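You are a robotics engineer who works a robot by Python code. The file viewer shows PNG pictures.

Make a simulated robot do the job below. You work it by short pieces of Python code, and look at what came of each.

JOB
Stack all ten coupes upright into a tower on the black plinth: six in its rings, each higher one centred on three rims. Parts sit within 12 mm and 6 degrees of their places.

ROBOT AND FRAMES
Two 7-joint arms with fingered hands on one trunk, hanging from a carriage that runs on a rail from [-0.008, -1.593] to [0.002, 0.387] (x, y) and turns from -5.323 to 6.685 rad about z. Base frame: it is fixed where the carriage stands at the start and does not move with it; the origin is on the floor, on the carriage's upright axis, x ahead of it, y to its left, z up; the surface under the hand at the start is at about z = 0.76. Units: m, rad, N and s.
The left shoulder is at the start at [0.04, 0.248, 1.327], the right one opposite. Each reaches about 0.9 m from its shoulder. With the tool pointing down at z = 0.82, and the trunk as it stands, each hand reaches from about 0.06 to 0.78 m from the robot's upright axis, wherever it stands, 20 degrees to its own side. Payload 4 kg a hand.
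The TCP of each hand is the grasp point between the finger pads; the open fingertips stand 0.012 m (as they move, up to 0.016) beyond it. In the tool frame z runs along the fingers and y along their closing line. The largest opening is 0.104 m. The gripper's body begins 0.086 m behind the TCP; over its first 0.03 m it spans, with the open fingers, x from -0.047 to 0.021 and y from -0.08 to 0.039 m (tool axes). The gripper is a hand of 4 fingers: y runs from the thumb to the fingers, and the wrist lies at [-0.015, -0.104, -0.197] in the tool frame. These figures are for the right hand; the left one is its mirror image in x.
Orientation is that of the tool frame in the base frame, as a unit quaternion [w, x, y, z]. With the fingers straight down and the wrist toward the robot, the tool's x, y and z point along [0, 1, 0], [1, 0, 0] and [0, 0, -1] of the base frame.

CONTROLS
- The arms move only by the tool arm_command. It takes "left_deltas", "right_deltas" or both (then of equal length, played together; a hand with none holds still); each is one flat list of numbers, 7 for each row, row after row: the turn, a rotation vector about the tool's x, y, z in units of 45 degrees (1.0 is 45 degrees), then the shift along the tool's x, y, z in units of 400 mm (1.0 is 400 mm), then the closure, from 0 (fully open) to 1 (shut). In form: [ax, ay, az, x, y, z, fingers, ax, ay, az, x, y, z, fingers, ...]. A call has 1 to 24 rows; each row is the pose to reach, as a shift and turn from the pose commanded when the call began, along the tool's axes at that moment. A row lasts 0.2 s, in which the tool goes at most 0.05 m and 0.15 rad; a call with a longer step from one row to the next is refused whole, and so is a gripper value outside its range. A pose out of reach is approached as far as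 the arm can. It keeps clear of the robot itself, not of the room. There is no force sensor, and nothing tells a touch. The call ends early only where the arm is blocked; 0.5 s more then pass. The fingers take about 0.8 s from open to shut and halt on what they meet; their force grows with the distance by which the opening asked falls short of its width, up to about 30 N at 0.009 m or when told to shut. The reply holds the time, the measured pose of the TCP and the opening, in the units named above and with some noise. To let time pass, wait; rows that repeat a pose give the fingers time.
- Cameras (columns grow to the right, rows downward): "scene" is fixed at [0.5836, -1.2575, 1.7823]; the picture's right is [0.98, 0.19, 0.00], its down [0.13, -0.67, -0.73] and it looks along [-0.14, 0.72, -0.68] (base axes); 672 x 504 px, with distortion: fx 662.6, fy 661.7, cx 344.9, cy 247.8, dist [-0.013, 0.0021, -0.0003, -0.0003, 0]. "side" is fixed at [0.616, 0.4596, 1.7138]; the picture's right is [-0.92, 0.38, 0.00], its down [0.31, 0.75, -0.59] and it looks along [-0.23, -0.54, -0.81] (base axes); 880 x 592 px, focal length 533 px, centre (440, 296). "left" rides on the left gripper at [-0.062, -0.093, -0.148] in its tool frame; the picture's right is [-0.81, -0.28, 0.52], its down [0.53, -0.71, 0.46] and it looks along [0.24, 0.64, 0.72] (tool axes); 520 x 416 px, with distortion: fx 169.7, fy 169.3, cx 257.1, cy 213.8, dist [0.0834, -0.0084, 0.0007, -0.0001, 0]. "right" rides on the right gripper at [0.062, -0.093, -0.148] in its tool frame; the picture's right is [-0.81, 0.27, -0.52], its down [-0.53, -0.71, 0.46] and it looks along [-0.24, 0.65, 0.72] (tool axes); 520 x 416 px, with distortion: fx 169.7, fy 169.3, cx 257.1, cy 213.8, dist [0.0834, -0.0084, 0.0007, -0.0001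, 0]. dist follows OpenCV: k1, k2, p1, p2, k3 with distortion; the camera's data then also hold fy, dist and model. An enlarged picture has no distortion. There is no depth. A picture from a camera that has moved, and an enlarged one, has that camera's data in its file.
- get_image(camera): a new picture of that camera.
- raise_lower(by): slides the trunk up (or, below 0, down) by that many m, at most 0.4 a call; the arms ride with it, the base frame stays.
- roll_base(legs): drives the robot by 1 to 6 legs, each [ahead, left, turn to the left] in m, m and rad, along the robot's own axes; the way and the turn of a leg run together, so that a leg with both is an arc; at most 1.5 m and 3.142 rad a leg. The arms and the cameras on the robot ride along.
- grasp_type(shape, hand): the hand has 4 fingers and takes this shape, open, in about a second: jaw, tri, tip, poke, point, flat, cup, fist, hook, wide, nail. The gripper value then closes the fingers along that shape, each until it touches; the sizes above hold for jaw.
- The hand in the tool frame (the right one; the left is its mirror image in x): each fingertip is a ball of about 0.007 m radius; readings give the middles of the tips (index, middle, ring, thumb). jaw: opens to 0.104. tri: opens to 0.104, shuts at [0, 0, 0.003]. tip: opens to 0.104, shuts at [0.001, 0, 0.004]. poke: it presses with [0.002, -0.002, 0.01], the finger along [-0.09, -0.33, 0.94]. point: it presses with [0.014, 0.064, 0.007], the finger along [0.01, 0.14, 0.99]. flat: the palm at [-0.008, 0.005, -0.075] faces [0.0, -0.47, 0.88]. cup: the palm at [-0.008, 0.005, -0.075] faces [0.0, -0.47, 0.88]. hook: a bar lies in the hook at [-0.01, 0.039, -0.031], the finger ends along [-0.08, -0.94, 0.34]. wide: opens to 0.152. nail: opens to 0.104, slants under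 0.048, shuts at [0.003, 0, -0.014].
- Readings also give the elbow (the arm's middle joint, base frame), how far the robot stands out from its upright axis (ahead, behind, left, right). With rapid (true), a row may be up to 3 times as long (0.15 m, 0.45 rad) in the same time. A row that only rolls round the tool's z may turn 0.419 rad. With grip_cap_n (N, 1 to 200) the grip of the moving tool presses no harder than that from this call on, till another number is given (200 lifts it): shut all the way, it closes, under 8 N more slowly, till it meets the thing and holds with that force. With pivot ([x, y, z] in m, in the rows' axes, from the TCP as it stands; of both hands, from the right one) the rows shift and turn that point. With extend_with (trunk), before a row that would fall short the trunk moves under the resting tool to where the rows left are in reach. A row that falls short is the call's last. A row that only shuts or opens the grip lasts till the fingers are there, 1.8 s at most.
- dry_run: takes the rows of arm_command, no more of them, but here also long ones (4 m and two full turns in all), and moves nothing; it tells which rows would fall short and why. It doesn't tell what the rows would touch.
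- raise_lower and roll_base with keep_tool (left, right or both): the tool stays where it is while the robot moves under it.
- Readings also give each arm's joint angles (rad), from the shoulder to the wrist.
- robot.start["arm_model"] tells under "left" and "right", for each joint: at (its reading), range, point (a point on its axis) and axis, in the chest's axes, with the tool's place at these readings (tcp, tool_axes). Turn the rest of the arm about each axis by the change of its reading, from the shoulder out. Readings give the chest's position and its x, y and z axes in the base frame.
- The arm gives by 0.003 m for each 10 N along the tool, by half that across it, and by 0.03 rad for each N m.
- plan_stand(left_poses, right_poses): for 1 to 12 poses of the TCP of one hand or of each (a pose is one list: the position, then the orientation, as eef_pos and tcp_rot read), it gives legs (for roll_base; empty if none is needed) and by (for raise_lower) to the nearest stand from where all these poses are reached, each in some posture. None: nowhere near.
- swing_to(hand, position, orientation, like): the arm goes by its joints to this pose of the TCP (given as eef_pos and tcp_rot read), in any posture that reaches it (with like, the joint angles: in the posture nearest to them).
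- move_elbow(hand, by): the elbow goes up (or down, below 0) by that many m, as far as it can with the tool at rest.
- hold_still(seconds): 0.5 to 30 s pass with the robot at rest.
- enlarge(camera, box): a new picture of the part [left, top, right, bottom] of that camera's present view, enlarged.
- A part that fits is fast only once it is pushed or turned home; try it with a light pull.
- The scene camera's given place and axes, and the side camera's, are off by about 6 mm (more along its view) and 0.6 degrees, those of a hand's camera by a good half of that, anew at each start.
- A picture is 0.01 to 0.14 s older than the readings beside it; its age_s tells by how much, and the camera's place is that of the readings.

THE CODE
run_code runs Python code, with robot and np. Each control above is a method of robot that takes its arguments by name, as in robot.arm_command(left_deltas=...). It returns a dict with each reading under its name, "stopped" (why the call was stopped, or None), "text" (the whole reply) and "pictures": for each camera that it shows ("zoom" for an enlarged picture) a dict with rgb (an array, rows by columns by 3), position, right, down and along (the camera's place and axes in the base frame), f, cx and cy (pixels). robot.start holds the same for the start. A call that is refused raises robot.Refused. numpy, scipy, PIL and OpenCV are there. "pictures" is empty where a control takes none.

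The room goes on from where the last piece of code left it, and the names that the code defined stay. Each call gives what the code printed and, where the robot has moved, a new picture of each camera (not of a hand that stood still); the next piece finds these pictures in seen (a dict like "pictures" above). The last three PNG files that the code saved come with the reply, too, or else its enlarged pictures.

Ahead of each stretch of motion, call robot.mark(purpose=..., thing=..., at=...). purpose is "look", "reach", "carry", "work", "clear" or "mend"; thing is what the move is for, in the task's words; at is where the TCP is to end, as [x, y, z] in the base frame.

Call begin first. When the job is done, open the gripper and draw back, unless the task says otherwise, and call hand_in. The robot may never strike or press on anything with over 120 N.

Request:
begin()

```text
The code runs in /workdir/runs/start0.
time: 0.0
left_eef_pos: [0.4591, -0.0048, 1.0116]
left_tcp_rot: [-0.001, 0.706, 0.708, 0.0]
left_gripper_width: 0.1038
left_shape: jaw
left_fingertips: [[-0.0056, 0.0585, 0.0034], [0.0108, 0.0587, 0.0039], [0.0292, 0.0606, -0.0004], [-0.0004, -0.0579, 0.0024]]
left_joint angles: [0.424, 0.147, -0.848, 2.019, -0.072, -1.763, 0.843]
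left_elbow: [0.1926, 0.2732, 1.0395]
right_eef_pos: [0.3676, -0.3756, 1.0793]
right_tcp_rot: [-0.001, 0.705, 0.709, 0.0]
right_gripper_width: 0.1034
right_shape: jaw
right_fingertips: [[0.0062, 0.0585, 0.0037], [-0.0106, 0.0593, 0.0039], [-0.0284, 0.0591, 0.0], [0.0003, -0.0586, 0.0017]]
right_joint angles: [-0.597, 0.902, 0.628, 2.51, 0.89, -1.367, 0.44]
right_elbow: [-0.0439, -0.5164, 1.1577]
trunk travel left (down, up): [-0.449, 0.314]
robot x, y, heading: [0.0008, -0.0014, 0.002]
stands out: [0.536, 0.118, 0.349, 0.595]
chest position: [0.0, 0.0014, 1.3278]
chest axes: [[1.0, 0.0, 0.0], [0.0, 1.0, 0.0], [0.0, 0.0, 1.0]]
at 0 s; pictures: scene, right, left, side
```

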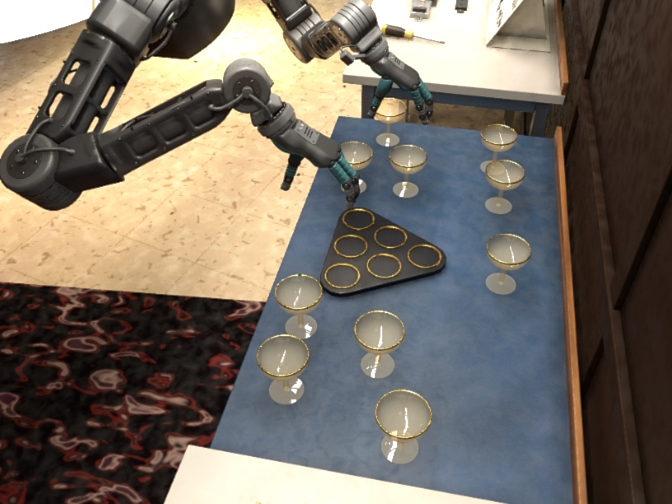

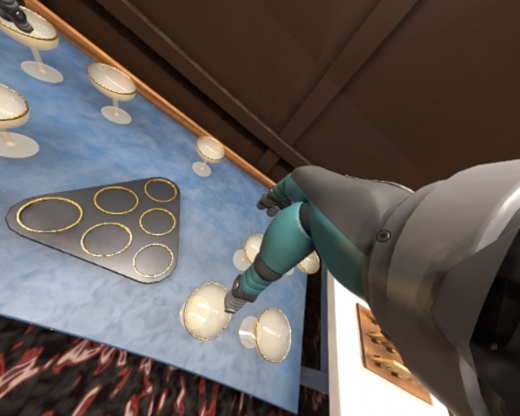

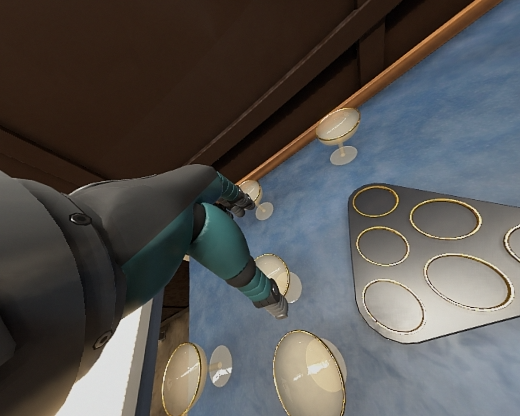

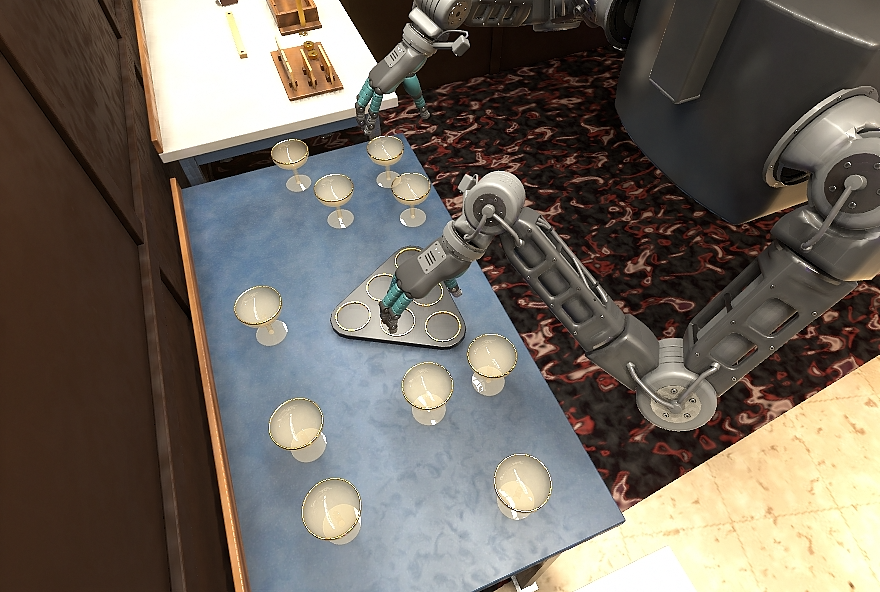

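```python
import json, cv2
from PIL import Image
for k,v in robot.start.items():
    if k=='pictures':
        for c,p in v.items():
            print(c,{a:(b if a!='rgb' else b.shape) for a,b in p.items()})
    else: print(k, v)
print([m for m in dir(robot) if not m.startswith('_')])
r=robot.enlarge(camera='scene',box=[300,190,468,316])
print({a:(b if a!='rgb' else b.shape) for a,b in r['pictures']['zoom'].items()})
z1=r['pictures']['zoom']
r=robot.enlarge(camera='scene',box=[240,260,460,470])
z2=r['pictures']['zoom']
r=robot.enlarge(camera='side',box=[380,320,540,440])
z3=r['pictures']['zoom']
```

```text
stopped None
text time: 0.0
left_eef_pos: [0.4591, -0.0048, 1.0116]
left_tcp_rot: [-0.001, 0.706, 0.708, 0.0]
left_gripper_width: 0.1038
left_shape: jaw
left_fingertips: [[-0.0056, 0.0585, 0.0034], [0.0108, 0.0587, 0.0039], [0.0292, 0.0606, -0.0004], [-0.0004, -0.0579, 0.0024]]
left_joint angles: [0.424, 0.147, -0.848, 2.019, -0.072, -1.763, 0.843]
left_elbow: [0.1926, 0.2732, 1.0395]
right_eef_pos: [0.3676, -0.3756, 1.0793]
right_tcp_rot: [-0.001, 0.705, 0.709, 0.0]
right_gripper_width: 0.1034
right_shape: jaw
right_fingertips: [[0.0062, 0.0585, 0.0037], [-0.0106, 0.0593, 0.0039], [-0.0284, 0.0591, 0.0], [0.0003, -0.0586, 0.0017]]
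right_joint angles: [-0.597, 0.902, 0.628, 2.51, 0.89, -1.367, 0.44]
right_elbow: [-0.0439, -0.5164, 1.1577]
trunk travel left (down, up): [-0.449, 0.314]
robot x, y, heading: [0.0008, -0.0014, 0.002]
stands out: [0.536, 0.118, 0.349, 0.595]
chest position: [0.0, 0.0014, 1.3278]
chest axes: [[1.0, 0.0, 0.0], [0.0, 1.0, 0.0], [0.0, 0.0, 1.0]]
time 0.0
left_eef_pos [0.4591, -0.0048, 1.0116]
left_tcp_rot [-0.001, 0.706, 0.708, 0.0]
left_gripper_width 0.1038
left_shape jaw
left_fingertips [[-0.0056, 0.0585, 0.0034], [0.0108, 0.0587, 0.0039], [0.0292, 0.0606, -0.0004], [-0.0004, -0.0579, 0.0024]]
left_joint angles [0.424, 0.147, -0.848, 2.019, -0.072, -1.763, 0.843]
left_elbow [0.1926, 0.2732, 1.0395]
right_eef_pos [0.3676, -0.3756, 1.0793]
right_tcp_rot [-0.001, 0.705, 0.709, 0.0]
right_gripper_width 0.1034
right_shape jaw
right_fingertips [[0.0062, 0.0585, 0.0037], [-0.0106, 0.0593, 0.0039], [-0.0284, 0.0591, 0.0], [0.0003, -0.0586, 0.0017]]
right_joint angles [-0.597, 0.902, 0.628, 2.51, 0.89, -1.367, 0.44]
right_elbow [-0.0439, -0.5164, 1.1577]
trunk travel left (down, up) [-0.449, 0.314]
robot x, y, heading [0.0008, -0.0014, 0.002]
stands out [0.536, 0.118, 0.349, 0.595]
chest position [0.0, 0.0014, 1.3278]
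chest axes [[1.0, 0.0, 0.0], [0.0, 1.0, 0.0], [0.0, 0.0, 1.0]]
scene {'position': array([ 0.5836, -1.2575,  1.7823]), 'right': array([0.982 , 0.1887, 0.    ]), 'down': array([ 0.1292, -0.6725, -0.7288]), 'along': array([-0.1375,  0.7157, -0.6848]), 'f': 662.6, 'cx': 344.9, 'cy': 247.8, 'fy': 661.7, 'dist': array([-0.013 ,  0.0021, -0.0003, -0.0003,  0.    ]), 'model': 'radial', 'age_s': 0.041, 'rgb': (504, 672, 3)}
right {'position': array([ 0.2739, -0.3135,  1.2278]), 'right': array([ 0.2772, -0.8105,  0.5159]), 'down': array([-0.7119, -0.5339, -0.4563]), 'along': array([ 0.6453, -0.2407, -0.725 ]), 'f': 169.7, 'cx': 257.1, 'cy': 213.8, 'fy': 169.3, 'dist': array([ 0.0834, -0.0084,  0.0007, -0.0001,  0.    ]), 'model': 'radial', 'age_s': 0.019, 'rgb': (416, 520, 3)}
left {'position': array([ 0.3665, -0.0696,  1.1595]), 'right': array([-0.2751, -0.8107, -0.5168]), 'down': array([-0.7135,  0.5325, -0.4554]), 'along': array([ 0.6444,  0.2435, -0.7249]), 'f': 169.7, 'cx': 257.1, 'cy': 213.8, 'fy': 169.3, 'dist': array([ 0.0834, -0.0084,  0.0007, -0.0001,  0.    ]), 'model': 'radial', 'age_s': 0.029, 'rgb': (416, 520, 3)}
side {'position': array([0.616 , 0.4596, 1.7138]), 'right': array([-0.9234,  0.3837,  0.    ]), 'down': array([ 0.3105,  0.7473, -0.5874]), 'along': array([-0.2254, -0.5424, -0.8093]), 'f': 533.1, 'cx': 440.0, 'cy': 296.0, 'age_s': 0.024, 'rgb': (592, 880, 3)}
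arm_model {'left': {'at': [0.42464, 0.14713, -0.84893, 2.01865, -0.07138, -1.76278, 0.84247], 'range': [[-1.15192, 2.96706], [-0.40143, 2.56563], [-2.56563, 2.56563], [0.03491, 2.51327], [-2.86234, 2.86234], [-2.00713, 2.00713], [-3.00197, 3.00197]], 'point': [[0.04, 0.1765, 0.0], [0.04, 0.2483, 0.0], [0.0797, 0.2625, -0.0877], [0.1921, 0.273, -0.2872], [0.2579, 0.1848, -0.2485], [0.3552, 0.0096, -0.1182], [0.3883, 0.0097, -0.1621]], 'axis': [[0.0, -1.0, 0.0], [0.9112, 0.0, 0.412], [-0.4075, -0.1467, 0.9013], [-0.644, -0.6537, -0.3975], [-0.4071, 0.7327, -0.5453], [-0.5961, -0.6655, -0.4491], [-0.6016, -0.0001, 0.7988]], 'slides': [False, False, False, False, False, False, False], 'tcp': [0.4596, -0.0053, -0.3154], 'tool_axes': [[0.0, 1.0, 0.0002], [1.0, 0.0, -0.0002], [-0.0002, 0.0002, -1.0]]}, 'right': {'at': [-0.59725, 0.90146, 0.62797, 2.50996, 0.89099, -1.36642, 0.43912], 'range': [[-1.15192, 2.96706], [-0.40143, 2.56563], [-2.56563, 2.56563], [0.03491, 2.51327], [-2.86234, 2.86234], [-2.00713, 2.00713], [-3.00197, 3.00197]], 'point': [[0.04, -0.1765, 0.0], [0.04, -0.2483, 0.0], [0.006, -0.3246, -0.0499], [-0.0447, -0.514, -0.1687], [0.0654, -0.4903, -0.1382], [0.2637, -0.3904, -0.0497], [0.2967, -0.3904, -0.0937]], 'axis': [[0.0, -1.0, 0.0], [-0.8269, 0.0, 0.5624], [-0.3489, -0.7843, -0.513], [-0.1289, -0.5021, 0.8552], [0.8297, 0.4177, 0.3703], [0.3413, -0.9045, 0.2556], [0.6009, 0.0009, -0.7993]], 'slides': [False, False, False, False, False, False, False], 'tcp': [0.3679, -0.3753, -0.2471], 'tool_axes': [[-0.0017, 1.0, -0.0001], [1.0, 0.0017, -0.0011], [-0.0011, -0.0001, -1.0]]}}
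['Refused', 'start']
{'position': array([ 0.5836, -1.2575,  1.7823]), 'right': array([0.982 , 0.1887, 0.    ]), 'down': array([ 0.1292, -0.6725, -0.7288]), 'along': array([-0.1375,  0.7157, -0.6848]), 'f': 2649.0, 'cx': 179.4, 'cy': 231.7, 'age_s': 0.041, 'rgb': (506, 672, 3)}
at 0 s; pictures: 002_zoom.png, 003_zoom.png, 004_zoom.png
```

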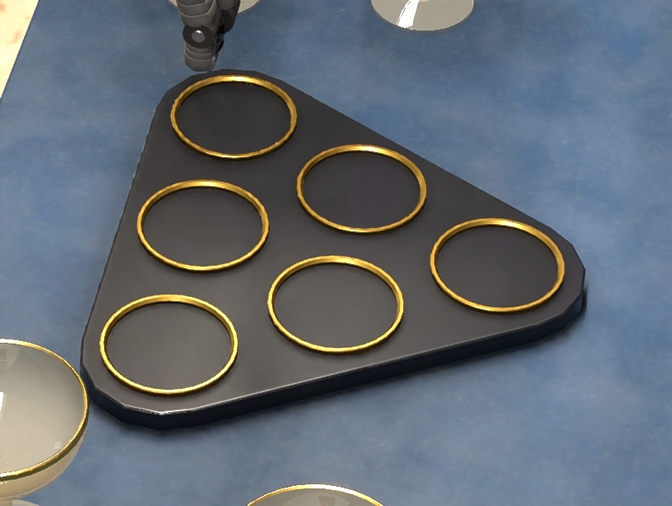

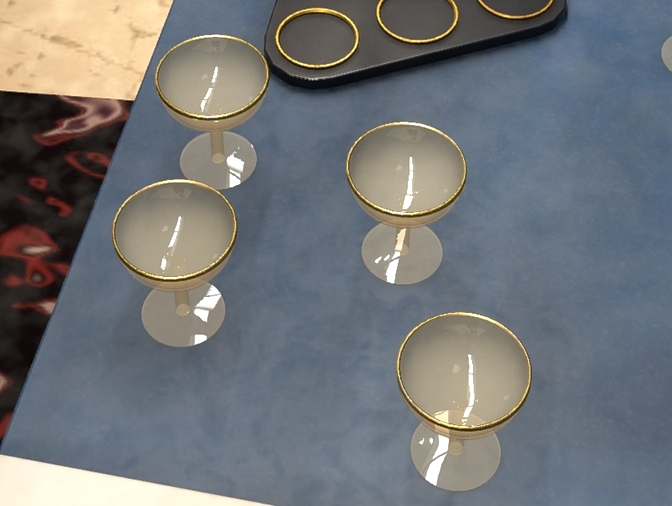

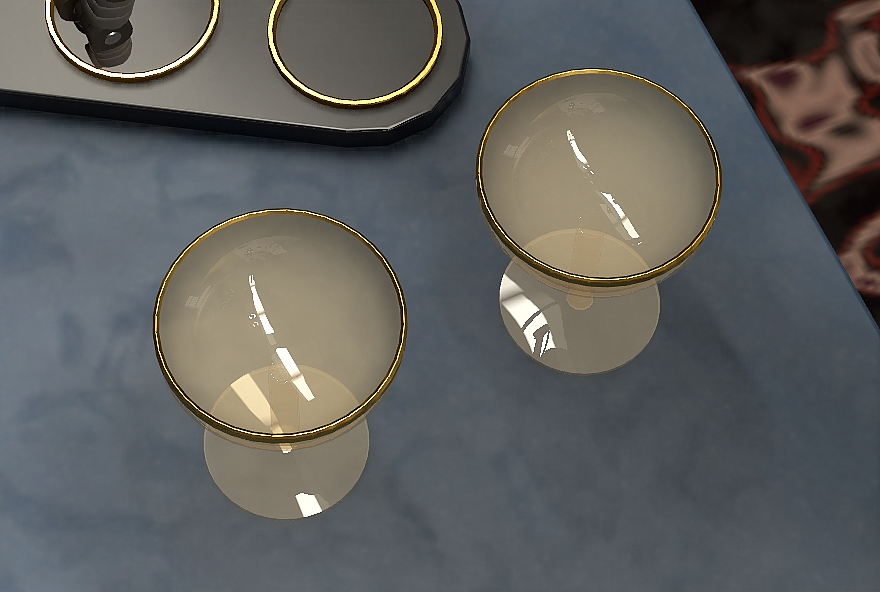

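```python
import pickle
from scipy.spatial.transform import Rotation as Rot
from scipy.optimize import least_squares
P0=robot.start['pictures']
def proj(cam,X):
    X=np.atleast_2d(np.asarray(X,float))-cam['position']
    x=X@cam['right'];y=X@cam['down'];z=X@cam['along']
    x=x/z;y=y/z
    if 'dist' in cam and cam['dist'] is not None:
        k1,k2,p1,p2,k3=cam['dist'];r2=x*x+y*y
        f=1+k1*r2+k2*r2*r2+k3*r2**3
        x,y=x*f+2*p1*x*y+p2*(r2+2*x*x), y*f+p1*(r2+2*y*y)+2*p2*x*y
    return np.c_[cam['f']*x+cam['cx'],cam.get('fy',cam['f'])*y+cam['cy']]
def norm_xy(cam,uv):
    uv=np.atleast_2d(np.asarray(uv,float))
    x0=(uv[:,0]-cam['cx'])/cam['f'];y0=(uv[:,1]-cam['cy'])/cam.get('fy',cam['f'])
    x,y=x0.copy(),y0.copy()
    if 'dist' in cam and cam['dist'] is not None:
        k1,k2,p1,p2,k3=cam['dist']
        for i in range(50):
            r2=x*x+y*y;f=1+k1*r2+k2*r2*r2+k3*r2**3
            x=(x0-(2*p1*x*y+p2*(r2+2*x*x)))/f;y=(y0-(p1*(r2+2*y*y)+2*p2*x*y))/f
    return np.c_[x,y]
def ray(cam,uv):
    n=norm_xy(cam,uv)
    d=n[:,:1]*cam['right']+n[:,1:]*cam['down']+cam['along']
    return d/np.linalg.norm(d,axis=1,keepdims=True)
def onz(cam,uv,z):
    d=ray(cam,uv);t=(z-cam['position'][2])/d[:,2]
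    return cam['position']+d*t[:,None]
def tri(obs):
    A=np.zeros((3,3));b=np.zeros(3)
    for c,uv in obs:
        d=ray(c,uv)[0];M=np.eye(3)-np.outer(d,d);A+=M;b+=M@c['position']
    X=np.linalg.solve(A,b)
    return X,[np.linalg.norm(np.cross(X-c['position'],ray(c,uv)[0])) for c,uv in obs]
rim_sc={'A':(403,413),'B':(283,355),'C':(379,330),'D':(299,292),'E':(508,249),'F':(505,172),'G':(499,135),'H':(408,156),'I':(355,153),'J':(390,109)}
rim_si={'A':(290,153),'B':(385,149),'C':(334,188),'D':(411,187),'E':(258,304),'F':(296,422),'G':(332,508),'H':(427,385),'I':(492,356),'J':(522,482)}
for k in rim_sc:
    print(k,tri([(P0['scene'],rim_sc[k]),(P0['side'],rim_si[k])]))
Z={}
for k in rim_sc:
    u,v=rim_sc[k]
    l=u-56;t=v-30
    Z['scene',k]=robot.enlarge(camera='scene',box=[l,t,l+112,t+84 ])['pictures']['zoom']
    u,v=rim_si[k]
    l=u-73;t=min(v-40,592-98)
    Z['side',k]=robot.enlarge(camera='side',box=[l,t,l+146,t+98])['pictures']['zoom']
Z['scene','P']=z1
Z['side','P']=robot.enlarge(camera='side',box=[320,240,484,352])['pictures']['zoom']
def montage(ims,cols,scale=1):
    h=max(i.shape[0] for i in ims);w=max(i.shape[1] for i in ims)
    rows=(len(ims)+cols-1)//cols
    M=np.zeros((rows*h,cols*w,3),np.uint8)
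    for n,i in enumerate(ims):
        M[n//cols*h:n//cols*h+i.shape[0],n%cols*w:n%cols*w+i.shape[1]]=i
    return cv2.resize(M,None,fx=scale,fy=scale,interpolation=cv2.INTER_AREA)
Image.fromarray(montage([Z['scene',k]['rgb'] for k in rim_sc],4,0.6)).save('m1.png')
Image.fromarray(montage([Z['side',k]['rgb'] for k in list(rim_sc)+['P']],4,0.5)).save('m2.png')
```

```text
A (array([ 0.55764509, -0.65630396,  0.85890209]), [np.float64(0.005737919095117324), np.float64(0.005737919095117196)])
B (array([ 0.3377093 , -0.57885444,  0.85925958]), [np.float64(0.006199309057772341), np.float64(0.006199309057772299)])
C (array([ 0.49285596, -0.49281239,  0.85950312]), [np.float64(0.006361150914671077), np.float64(0.006361150914671088)])
D (array([ 0.32783149, -0.42696994,  0.85858233]), [np.float64(0.007546981089049437), np.float64(0.00754698108904957)])
E (array([ 0.71969304, -0.23339876,  0.85835385]), [np.float64(0.004842129233500591), np.float64(0.004842129233500624)])
F (array([0.70956596, 0.03423952, 0.85547489]), [np.float64(0.005351640426707283), np.float64(0.005351640426707321)])
G (array([0.69228819, 0.19256845, 0.85243625]), [np.float64(0.0059431045959969725), np.float64(0.005943104595997142)])
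H (array([0.47935483, 0.05623756, 0.85615937]), [np.float64(0.006042879508571543), np.float64(0.006042879508571701)])
I (array([0.34973489, 0.04774545, 0.85540107]), [np.float64(0.008395353455148646), np.float64(0.008395353455148604)])
J (array([0.40393944, 0.27015836, 0.85024254]), [np.float64(0.008285306719401087), np.float64(0.008285306719401149)])
at 0 s; pictures: m1.png, m2.png
```

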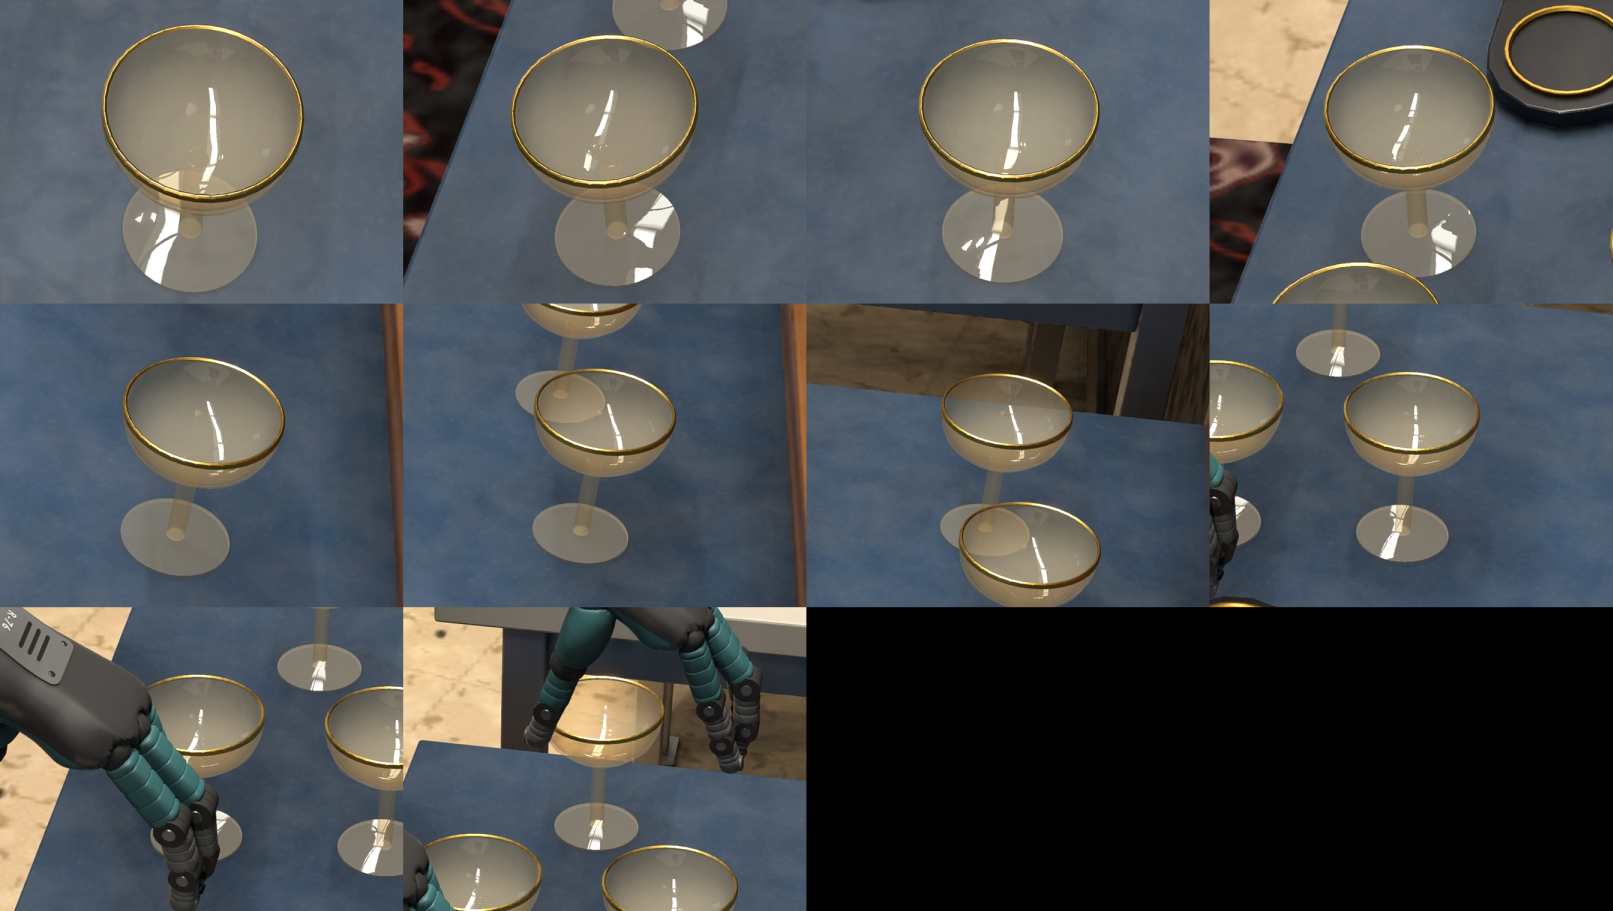

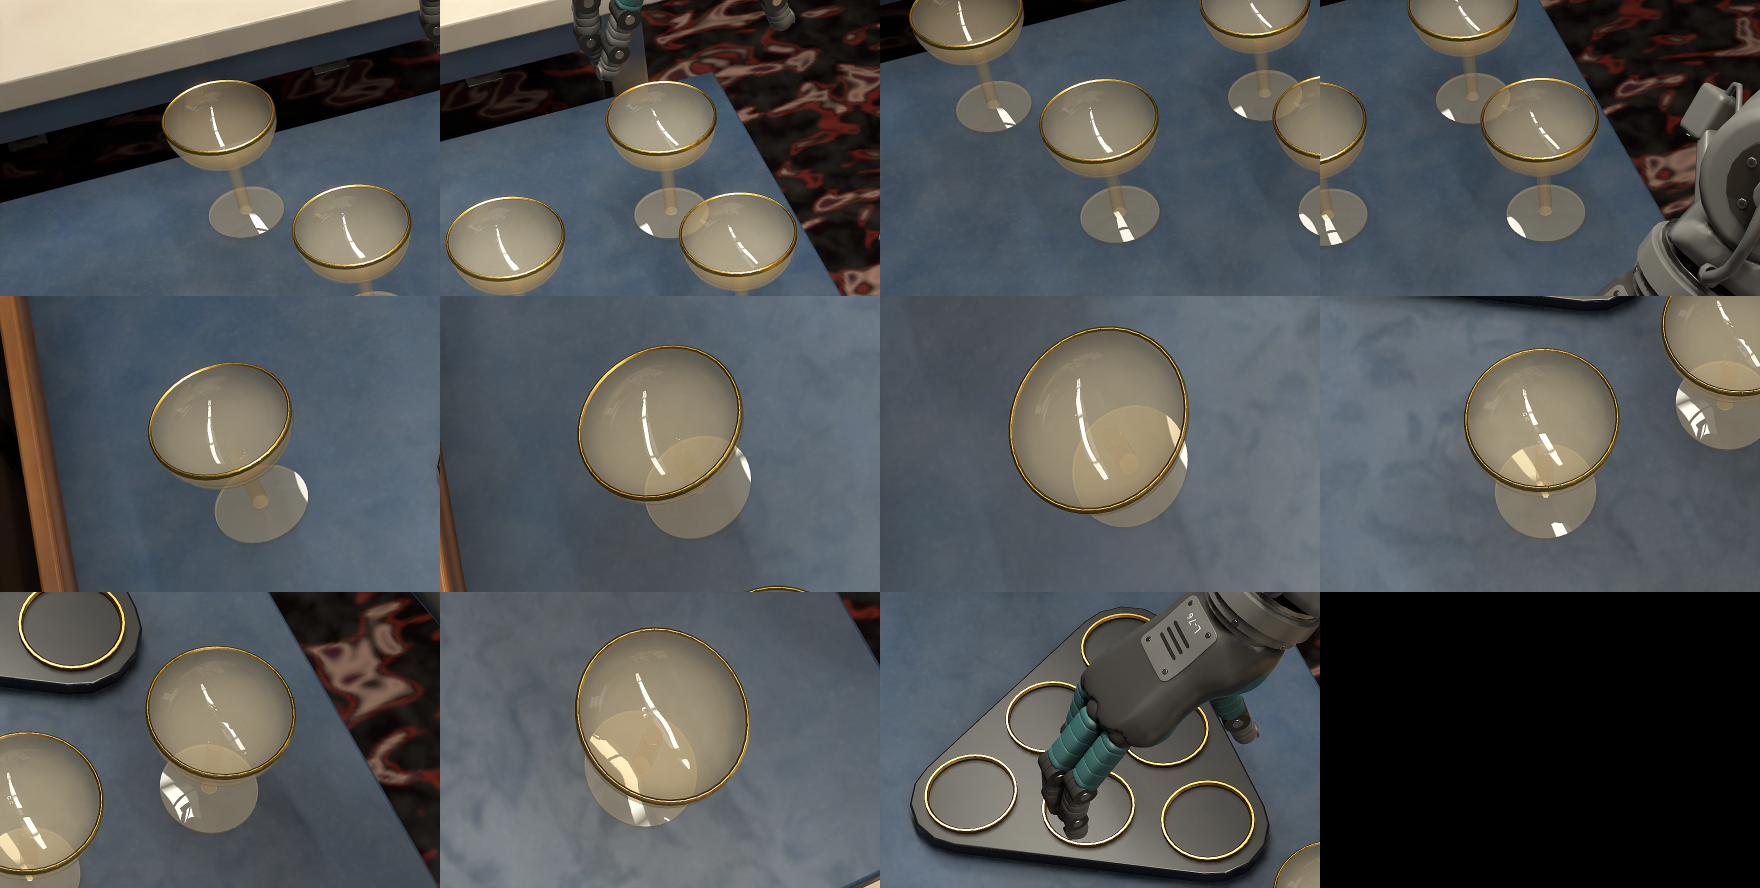

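```python
ZH={}
boxes={'left':{'P':[340,170,520,350],'E':[295,95,385,167],'I':[255,316,380,416],'J':[140,326,253,416],'H':[235,240,325,312],'F':[215,165,305,237]},
       'right':{'P':[0,150,190,302],'E':[170,120,260,192],'F':[65,55,160,131],'G':[0,0,110,88],'D':[165,272,260,348],'B':[222,298,312,370],'H':[0,80,100,160]}}
for c in boxes:
    for k,b in boxes[c].items():
        ZH[c,k]=robot.enlarge(camera=c,box=b)['pictures']['zoom']
        p=ZH[c,k];print(c,k,p['rgb'].shape,p['f'],p['cx'],p['cy'],p['position'],p['along'])
Image.fromarray(montage([ZH[k]['rgb'] for k in ZH if k[0]=='left'],3,1)).save('m1.png')
Image.fromarray(montage([ZH[k]['rgb'] for k in ZH if k[0]=='right'],4,0.9)).save('m2.png')
```

```text
left P (417, 520, 3) 412.8 -77.0 104.4 [ 0.3665 -0.0696  1.1595] [ 0.6444  0.2435 -0.7249]
left E (417, 520, 3) 1014.2 -214.6 685.5 [ 0.3665 -0.0696  1.1595] [ 0.6444  0.2435 -0.7249]
left I (417, 520, 3) 748.4 8.9 -414.2 [ 0.3665 -0.0696  1.1595] [ 0.6444  0.2435 -0.7249]
left J (417, 520, 3) 828.7 538.0 -503.6 [ 0.3665 -0.0696  1.1595] [ 0.6444  0.2435 -0.7249]
left H (417, 520, 3) 991.7 128.7 -146.6 [ 0.3665 -0.0696  1.1595] [ 0.6444  0.2435 -0.7249]
left F (417, 520, 3) 985.3 243.5 282.2 [ 0.3665 -0.0696  1.1595] [ 0.6444  0.2435 -0.7249]
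right P (417, 520, 3) 478.0 673.4 176.1 [ 0.2739 -0.3135  1.2278] [ 0.6453 -0.2407 -0.725 ]
right E (417, 520, 3) 1001.0 502.9 542.9 [ 0.2739 -0.3135  1.2278] [ 0.6453 -0.2407 -0.725 ]
right F (417, 520, 3) 985.3 1032.3 859.1 [ 0.2739 -0.3135  1.2278] [ 0.6453 -0.2407 -0.725 ]
right G (417, 520, 3) 884.6 1187.8 994.3 [ 0.2739 -0.3135  1.2278] [ 0.6453 -0.2407 -0.725 ]
right D (417, 520, 3) 957.4 503.7 -313.4 [ 0.2739 -0.3135  1.2278] [ 0.6453 -0.2407 -0.725 ]
right B (417, 520, 3) 1005.3 203.2 -472.1 [ 0.2739 -0.3135  1.2278] [ 0.6453 -0.2407 -0.725 ]
right H (417, 520, 3) 942.6 1293.4 683.8 [ 0.2739 -0.3135  1.2278] [ 0.6453 -0.2407 -0.725 ]
at 0 s; pictures: m1.png, m2.png
```

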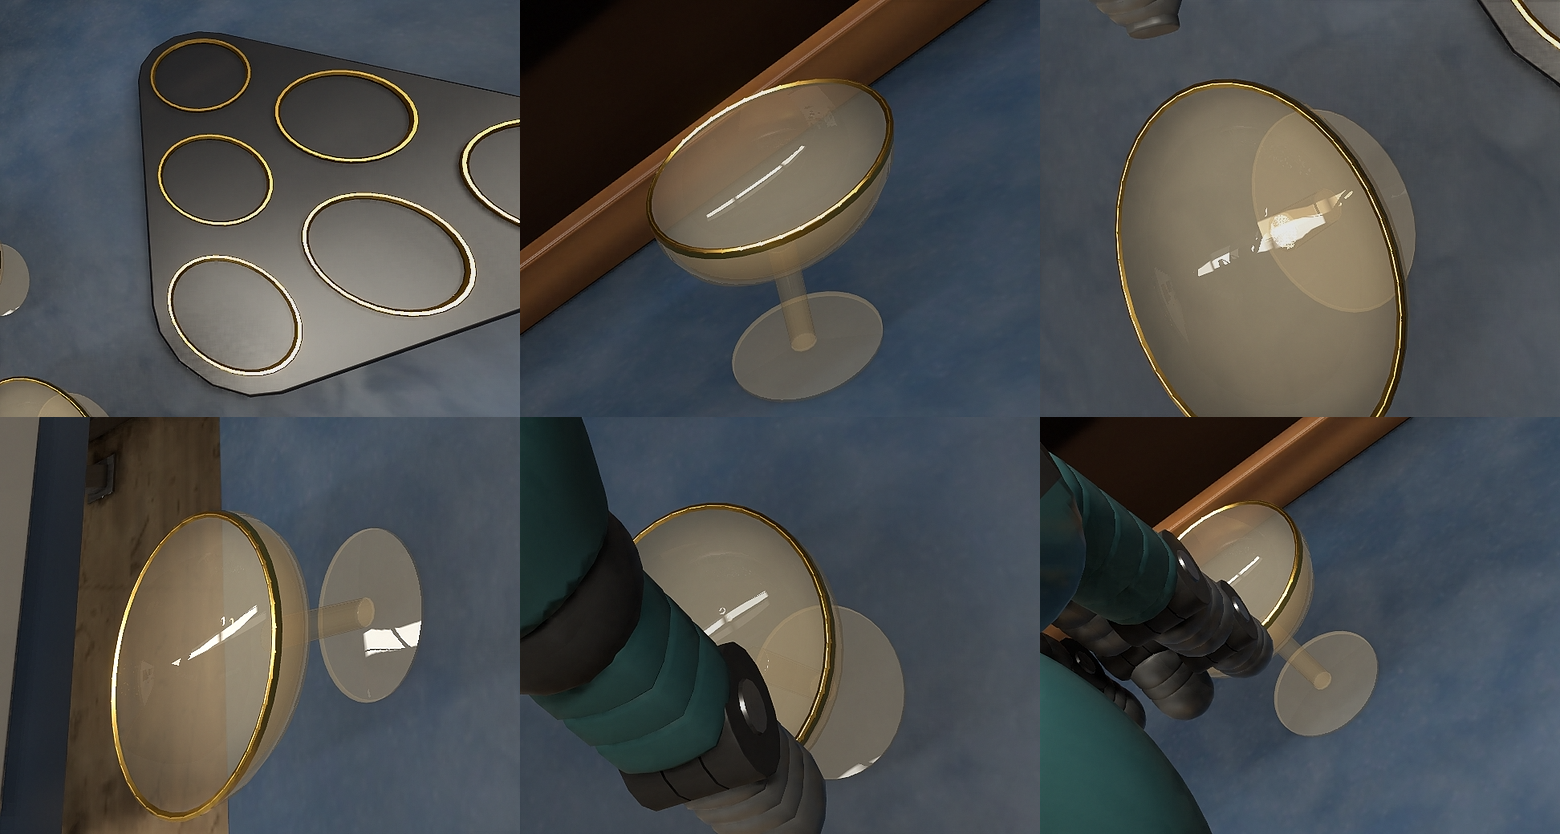

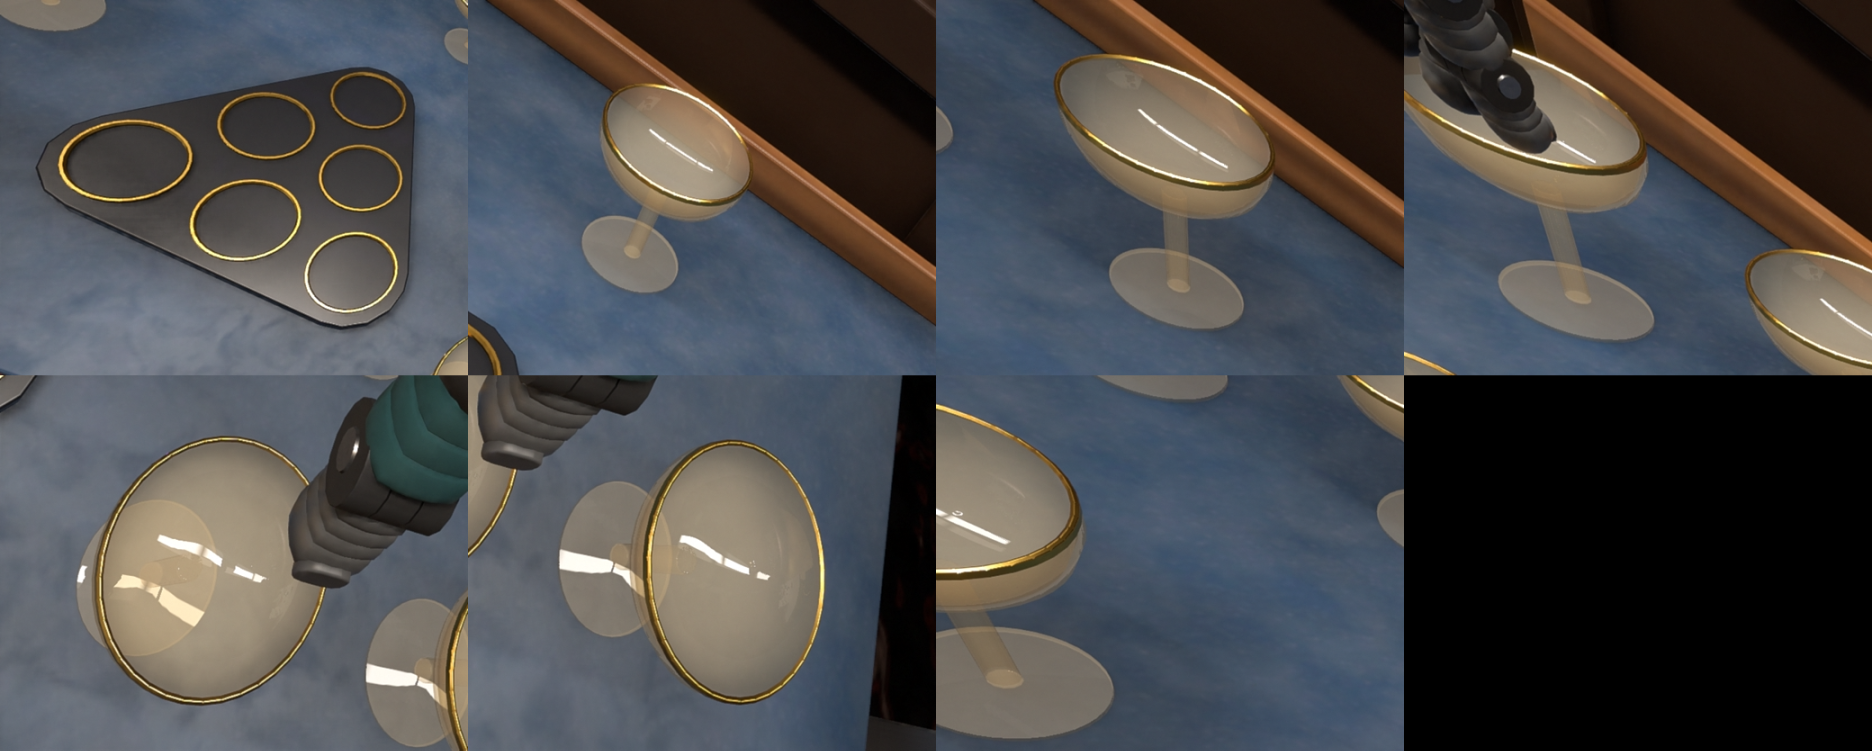

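```python
from scipy.ndimage import map_coordinates, gaussian_filter
from scipy.optimize import minimize
def gold(rgb):
    f=rgb.astype(float);R,G,B=f[...,0],f[...,1],f[...,2]
    s=((R+G)/2-B)/((R+G)/2+15)
    g=np.clip((s-0.36)/0.12,0,1)*(G>0.62*R)*(R>=G*0.95)*(R>30)
    w=(R>235)&(G>215)
    return g,w
def circ(c,R,n=120,nrm=None):
    a=np.linspace(0,2*np.pi,n,endpoint=False)
    if nrm is None:
        e1=np.array([1.,0,0]);e2=np.array([0,1.,0])
    else:
        nrm=np.array(nrm,float)/np.linalg.norm(nrm);e1=np.cross([0,1.,0],nrm);e1/=np.linalg.norm(e1);e2=np.cross(nrm,e1)
    return np.array(c)+R*(np.cos(a)[:,None]*e1+np.sin(a)[:,None]*e2)
def samp(im,uv): return map_coordinates(im,[uv[...,1]-0.5,uv[...,0]-0.5],order=1,cval=0)
def locate(cam,c,R,rng=0.025):
    g,w=gold(cam['rgb']);g=np.maximum(g,w*0.5)
    ppm=cam['f']/np.dot(np.array(c)-cam['position'],cam['along'])
    gs=gaussian_filter(g,max(1,ppm*0.0012))
    best=(-1,None)
    base=circ(c,R,60)
    for dx in np.arange(-rng,rng+1e-6,0.002):
        for dy in np.arange(-rng,rng+1e-6,0.002):
            s=samp(gs,proj(cam,base+[dx,dy,0])).mean()
            if s>best[0]:best=(s,(dx,dy))
    f=lambda p:-samp(gs,proj(cam,circ(np.array(c)+[p[0]/1e3,p[1]/1e3,0],R+p[2]/1e3,120))).mean()
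    x0=np.array([best[1][0]*1e3,best[1][1]*1e3,0])
    o=minimize(f,x0,method='Nelder-Mead',options={'initial_simplex':np.vstack([x0,x0+np.eye(3)]),'xatol':0.02})
    return np.array(c)+[o.x[0]/1e3,o.x[1]/1e3,0],R+o.x[2]/1e3,-o.fun
def band(cam,c,R,n=90,half=0.004,nrm=None):
    g,w=gold(cam['rgb']);g=np.maximum(g,w*1.0)
    ppm=cam['f']/np.dot(np.array(c)-cam['position'],cam['along'])
    uv=proj(cam,circ(c,R,n,nrm));t=np.roll(uv,-1,0)-np.roll(uv,1,0);t/=np.linalg.norm(t,axis=1,keepdims=True)
    nn=np.c_[t[:,1],-t[:,0]];s=np.linspace(-half*ppm,half*ppm,61);pts=[]
    H,W=g.shape
    for p,q in zip(uv,nn):
        L=p+s[:,None]*q
        if L.min()<1 or L[:,0].max()>W-1 or L[:,1].max()>H-1: continue
        v=samp(g,L)
        if v[:3].max()>0.4 or v[-3:].max()>0.4 or v.max()<0.7: continue
        idx=np.where(v>0.5)[0]
        wd=(s[idx[-1]]-s[idx[0]])/ppm
        if wd<0.0008 or wd>0.006: continue
        pts.append(p+q*(s[idx[0]]+s[idx[-1]])/2)
    return np.array(pts).reshape(-1,2)
def draw(cam,curves=(),pts=(),im=None):
    im=(cam['rgb'] if im is None else im).copy()
    for cv in curves:
        uv=proj(cam,cv)-0.5
        cv2.polylines(im,[np.round(uv*16).astype(np.int32)],True,(255,0,255),1,cv2.LINE_AA,4)
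    for p in pts:
        for q in p: cv2.circle(im,tuple(np.round(q-0.5).astype(int)),1,(0,255,0),-1)
    return im
C0={k:tri([(P0['scene'],rim_sc[k]),(P0['side'],rim_si[k])])[0] for k in rim_sc}
ring_z1={'r1':(168,344),'r2':(202,225),'r3':(233,116),'r4':(335,304),'r5':(361,189),'r6':(497,265)}
for k,v in ring_z1.items(): C0[k]=onz(z1,v,0.765)[0]
OBS=[];ims=[]
for (cn,k),cam in list(Z.items())+list(ZH.items()):
    keys=[k] if k!='P' else list(ring_z1)
    cs=[];ps=[]
    for kk in keys:
        c,R,sc=locate(cam,C0[kk],0.043 if k!='P' else 0.0355,0.03)
        p=band(cam,c,R)
        print(cn,kk,np.round(c,4),round(R,4),round(sc,2),len(p))
        if len(p)>=15: OBS.append((cn,kk,cam,p))
        cs.append(circ(c,R));ps.append(p)
    ims.append(draw(cam,cs,ps))
Image.fromarray(montage(ims[:22],6,0.4)).save('m1.png')
Image.fromarray(montage(ims[22:],5,0.7)).save('m2.png')
```

```text
scene A [ 0.5639 -0.6577  0.8589] 0.0441 0.48 87
side A [ 0.5515 -0.6624  0.8589] 0.0448 0.58 90
scene B [ 0.344  -0.5808  0.8593] 0.0441 0.49 90
side B [ 0.3288 -0.5849  0.8593] 0.0448 0.54 90
scene C [ 0.4998 -0.4933  0.8595] 0.044 0.46 89
side C [ 0.4867 -0.4947  0.8595] 0.0447 0.53 89
scene D [ 0.3345 -0.4286  0.8586] 0.0441 0.51 90
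side D [ 0.3192 -0.4315  0.8586] 0.0448 0.54 90
scene E [ 0.7258 -0.2321  0.8584] 0.0441 0.5 87
side E [ 0.715  -0.2308  0.8584] 0.0446 0.5 90
scene F [0.7152 0.0367 0.8555] 0.0442 0.5 88
side F [0.7043 0.0367 0.8555] 0.0446 0.48 90
scene G [0.6977 0.196  0.8524] 0.0446 0.56 87
side G [0.6865 0.1927 0.8524] 0.0447 0.46 86
scene H [0.4858 0.0549 0.8562] 0.0441 0.51 87
side H [0.4724 0.0569 0.8562] 0.0447 0.45 89
scene I [0.3551 0.0453 0.8554] 0.0443 0.34 58
side I [0.3399 0.0457 0.8554] 0.0448 0.48 88
scene J [0.4092 0.2754 0.8502] 0.0446 0.44 54
side J [0.3944 0.2709 0.8502] 0.0449 0.48 84
scene r1 [ 0.3905 -0.2828  0.765 ] 0.0353 0.65 90
scene r2 [ 0.3913 -0.1867  0.765 ] 0.0354 0.8 90
scene r3 [ 0.3921 -0.0912  0.765 ] 0.0353 0.8 90
scene r4 [ 0.4739 -0.2354  0.765 ] 0.0354 0.74 90
scene r5 [ 0.4746 -0.1396  0.765 ] 0.0353 0.81 90
scene r6 [ 0.557  -0.1878  0.765 ] 0.0354 0.83 90
side r1 [ 0.3751 -0.2961  0.765 ] 0.0352 0.28 41
side r2 [ 0.3756 -0.1975  0.765 ] 0.0355 0.23 46
side r3 [ 0.3764 -0.1007  0.765 ] 0.0358 0.48 90
side r4 [ 0.4592 -0.2467  0.765 ] 0.0357 0.29 52
side r5 [ 0.4603 -0.1486  0.765 ] 0.0358 0.3 64
side r6 [ 0.5436 -0.1982  0.765 ] 0.0357 0.47 90
left r1 [ 0.3905 -0.2936  0.765 ] 0.0351 0.12 33
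left r2 [ 0.3901 -0.1952  0.765 ] 0.0363 0.45 76
left r3 [ 0.3905 -0.0959  0.765 ] 0.0362 0.4 86
left r4 [ 0.4756 -0.2465  0.765 ] 0.037 0.55 85
left r5 [ 0.4761 -0.1466  0.765 ] 0.0369 0.47 87
left r6 [ 0.5619 -0.1974  0.765 ] 0.0367 0.62 84
left E [ 0.7355 -0.2333  0.8584] 0.0465 0.53 66
left I [0.351  0.0514 0.8554] 0.0453 0.35 68
left J [0.4076 0.2873 0.8502] 0.0463 0.63 90
left H [0.4855 0.0622 0.8562] 0.0455 0.2 41
left F [ 0.7689 -0.0067  0.8555] 0.0186 0.65 20
right r1 [ 0.3929 -0.2751  0.765 ] 0.0357 0.45 88
right r2 [ 0.3935 -0.1775  0.765 ] 0.036 0.64 83
right r3 [ 0.3938 -0.0796  0.765 ] 0.0363 0.84 76
right r4 [ 0.4774 -0.2266  0.765 ] 0.036 0.84 90
right r5 [ 0.4779 -0.1291  0.765 ] 0.036 0.89 83
right r6 [ 0.5616 -0.1782  0.765 ] 0.0359 0.85 90
right E [ 0.7292 -0.217   0.8584] 0.0453 0.57 60
right F [0.7211 0.0554 0.8555] 0.0456 0.62 67
right G [0.7056 0.2207 0.8524] 0.0475 0.44 34
right D [ 0.3347 -0.4167  0.8586] 0.0441 0.31 62
right B [ 0.345  -0.5688  0.8593] 0.044 0.51 80
right H [0.4855 0.0743 0.8562] 0.0457 0.26 37
at 0 s; pictures: m2.png
```

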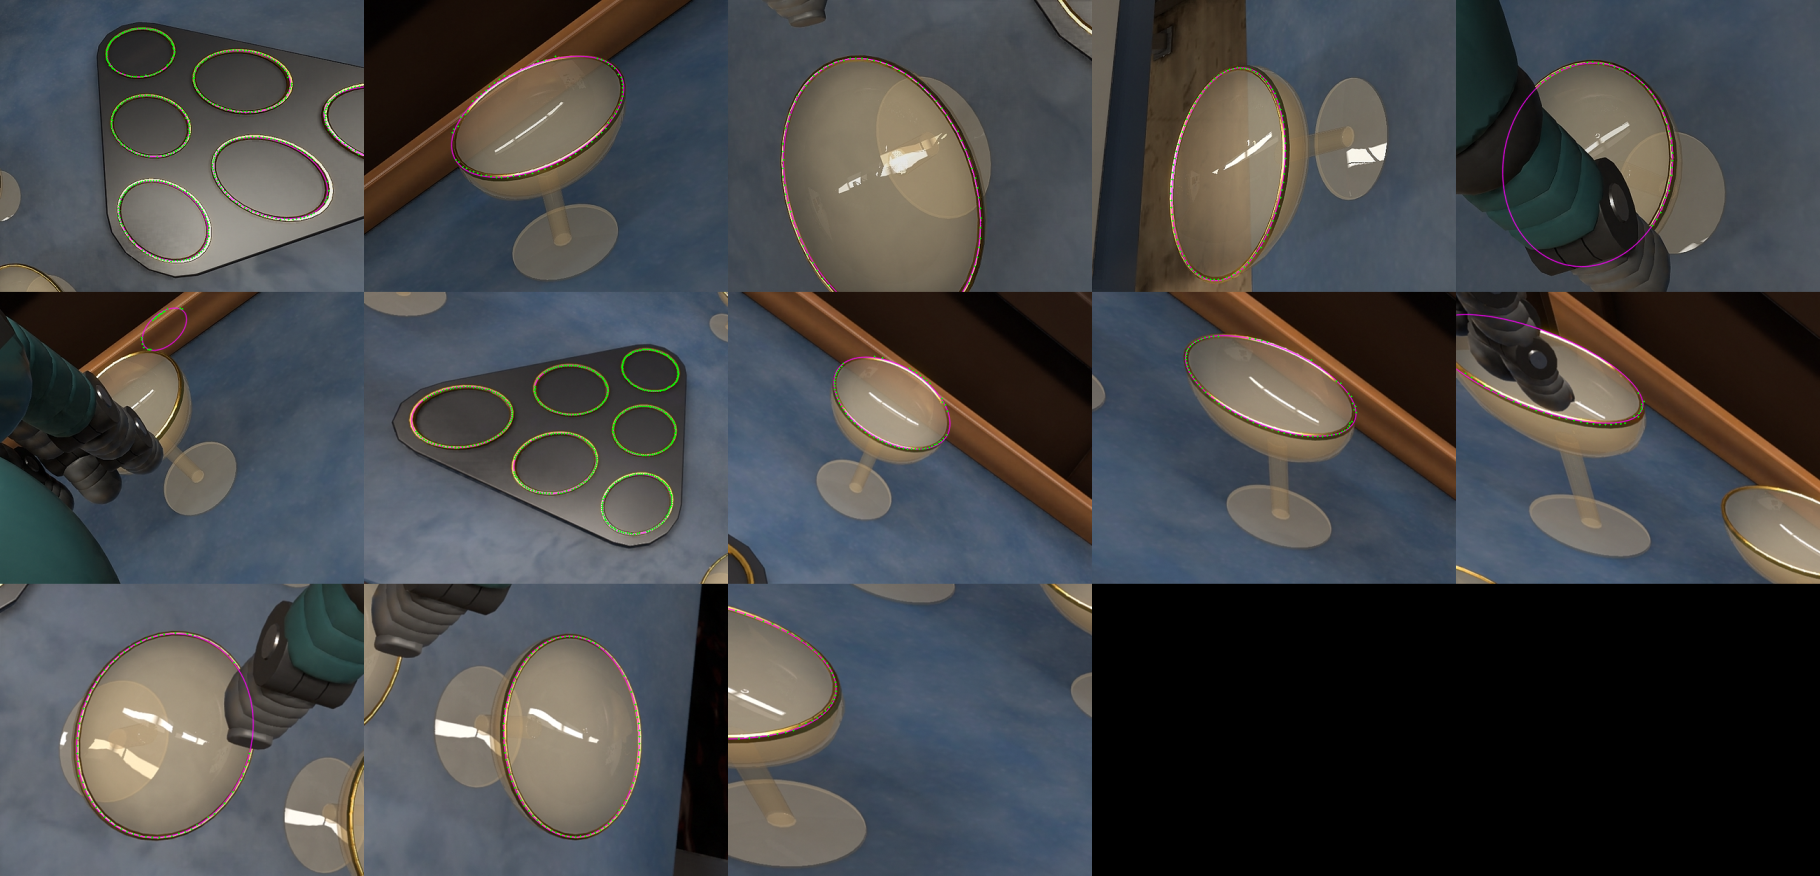

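```python
OBS=[o for o in OBS if not(o[0]=='left' and o[1]=='F')]
CN=['scene','side','left','right'];CK=list(rim_sc);RK=list(ring_z1)
def corr(cam,d):
    c=dict(cam);M=np.c_[cam['right'],cam['down'],cam['along']]
    U,_,Vt=np.linalg.svd(M);M=U@Vt
    c['position']=cam['position']+M@d[:3]
    M2=M@Rot.from_rotvec(d[3:]).as_matrix()
    c['right'],c['down'],c['along']=M2.T
    return c
def circ_res(cam,pts,c,R,nxy=None):
    # signed distance (m) between rays and a level circle
    n=norm_xy(cam,pts) if nxy is None else nxy
    d=n[:,:1]*cam['right']+n[:,1:]*cam['down']+cam['along'];d/=np.linalg.norm(d,axis=1,keepdims=True)
    t=(c[2]-cam['position'][2])/d[:,2];X=cam['position']+d*t[:,None]
    v=X-c;r=np.linalg.norm(v,axis=1);u=v/r[:,None];tg=np.c_[-u[:,1],u[:,0],0*r]
    m=np.cross(tg,d);m/=np.linalg.norm(m,axis=1,keepdims=True)
    return (r-R)*np.abs((m*u).sum(1))
def ringpos(p):
    x,y,th,s=p;h=s*np.sqrt(3)/2
    L={'r1':(-2*h/3,-s),'r2':(-2*h/3,0),'r3':(-2*h/3,s),'r4':(h/3,-s/2),'r5':(h/3,s/2),'r6':(4*h/3,0)}
    c,sn=np.cos(th),np.sin(th)
    return {k:np.array([x+c*a-sn*b,y+sn*a+c*b]) for k,(a,b) in L.items()}
NX=[norm_xy(o[2],o[3]) for o in OBS]
def unpack(p):
    D={c:p[6*i:6*i+6] for i,c in enumerate(CN)}
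    zr,Rr,zg,Rg=p[24:28];rp=ringpos(p[28:32])
    C={k:(np.r_[p[32+2*i:34+2*i],zr],Rr) for i,k in enumerate(CK)}
    C.update({k:(np.r_[rp[k],zg],Rg) for k in RK})
    return D,C
sig={'scene':[.004,.004,.007]+[.0065]*3,'side':[.004,.004,.007]+[.0065]*3,'left':[.002,.002,.004]+[.005]*3,'right':[.002,.002,.004]+[.005]*3}
def res(p,detail=False):
    D,C=unpack(p);out=[]
    for (cn,k,cam,pts),n in zip(OBS,NX):
        r=circ_res(corr(cam,D[cn]),pts,*C[k],nxy=n)
        if detail:print(cn,k,len(r),round(r.mean()*1e3,2),round(r.std()*1e3,2))
        r=r/0.0004; r=np.sign(r)*np.sqrt(2*np.log1p(r*r/2))
        out.append(r*0.4)
    for c in CN: out.append(D[c]/sig[c])
    return np.concatenate(out)
p0=np.r_[np.zeros(24),0.86,0.044,0.77,0.0355,0.445,-0.19,0,0.096,np.concatenate([C0[k][:2] for k in CK])]
def res0(p):
    D,C=unpack(p)
    return np.concatenate([circ_res(corr(cam,D[cn]),pts,*C[k],nxy=n)/0.001 for (cn,k,cam,pts),n in zip(OBS,NX)]+[D[c]/sig[c] for c in CN])
o=least_squares(res0,p0,x_scale=0.001);o=least_squares(res,o.x,x_scale=0.001)
pB=o.x;DC,CC=unpack(pB);res(pB,True)
sd=np.sqrt(np.diag(np.linalg.inv(o.jac.T@o.jac)))
np.set_printoptions(suppress=True,precision=4,linewidth=170)
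for c in CN: print(c,DC[c])
print(pB[24:32],sd[24:34])
for k in CC: print(k,CC[k])
```

```text
scene A 87 -0.05 0.2
side A 90 0.16 0.3
scene B 90 0.06 0.22
side B 90 0.13 0.35
scene C 89 0.01 0.23
side C 89 0.08 0.28
scene D 90 0.09 0.25
side D 90 0.11 0.31
scene E 87 0.11 0.26
side E 90 0.01 0.24
scene F 88 0.11 0.29
side F 90 -0.07 0.18
scene G 87 0.32 0.43
side G 86 -0.13 0.19
scene H 87 0.09 0.28
side H 89 -0.09 0.22
scene I 58 0.12 0.27
side I 88 -0.01 0.23
scene J 54 0.22 0.29
side J 84 -0.12 0.13
scene r1 90 0.03 0.26
scene r2 90 0.01 0.22
scene r3 90 -0.05 0.26
scene r4 90 0.08 0.21
scene r5 90 -0.03 0.2
scene r6 90 -0.0 0.19
side r1 41 0.01 0.21
side r2 46 -0.14 0.2
side r3 90 -0.01 0.25
side r4 52 0.03 0.26
side r5 64 0.26 0.33
side r6 90 0.08 0.29
left r1 33 0.04 0.42
left r2 76 -0.12 0.32
left r3 86 -0.16 0.27
left r4 85 0.09 0.34
left r5 87 0.2 0.37
left r6 84 -0.09 0.33
left E 66 0.54 0.54
left I 68 -0.13 0.15
left J 90 0.18 0.29
left H 41 -0.08 0.16
right r1 88 -0.04 0.24
right r2 83 0.1 0.23
right r3 76 -0.02 0.23
right r4 90 0.08 0.18
right r5 83 -0.05 0.18
right r6 90 -0.13 0.23
right E 60 0.5 0.9
right F 67 0.34 0.57
right G 34 0.16 0.36
right D 62 -0.2 0.17
right B 80 -0.13 0.22
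right H 37 -0.02 0.3
scene [ 0.0029 -0.0059  0.0064  0.0036 -0.0027 -0.0003]
side [-0.0031 -0.0009  0.0047 -0.0052 -0.0051  0.0011]
left [-0.0005  0.001   0.0045 -0.0044 -0.0024  0.0045]
right [ 0.0016  0.0017 -0.0023 -0.0016  0.007   0.0008]
[ 0.8647  0.044   0.779   0.0351  0.4445 -0.1861 -0.0067  0.0948] [0.0023 0.0002 0.0025 0.0001 0.0017 0.0014 0.0021 0.0004 0.002  0.0022]
A (array([ 0.5618, -0.6479,  0.8647]), np.float64(0.04397374492374791))
B (array([ 0.3423, -0.5711,  0.8647]), np.float64(0.04397374492374791))
C (array([ 0.4974, -0.4834,  0.8647]), np.float64(0.04397374492374791))
D (array([ 0.3326, -0.4197,  0.8647]), np.float64(0.04397374492374791))
E (array([ 0.7221, -0.2235,  0.8647]), np.float64(0.04397374492374791))
F (array([0.7108, 0.0416, 0.8647]), np.float64(0.04397374492374791))
G (array([0.6927, 0.1959, 0.8647]), np.float64(0.04397374492374791))
H (array([0.4823, 0.0612, 0.8647]), np.float64(0.04397374492374791))
I (array([0.3526, 0.0506, 0.8647]), np.float64(0.04397374492374791))
J (array([0.4068, 0.2727, 0.8647]), np.float64(0.04397374492374791))
r1 (array([ 0.3892, -0.2805,  0.779 ]), np.float64(0.035121706681918))
r2 (array([ 0.3898, -0.1857,  0.779 ]), np.float64(0.035121706681918))
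r3 (array([ 0.3904, -0.0909,  0.779 ]), np.float64(0.035121706681918))
r4 (array([ 0.4716, -0.2337,  0.779 ]), np.float64(0.035121706681918))
r5 (array([ 0.4722, -0.1389,  0.779 ]), np.float64(0.035121706681918))
r6 (array([ 0.554 , -0.1868,  0.779 ]), np.float64(0.035121706681918))
at 0 s; pictures: none, as the robot has not moved
```

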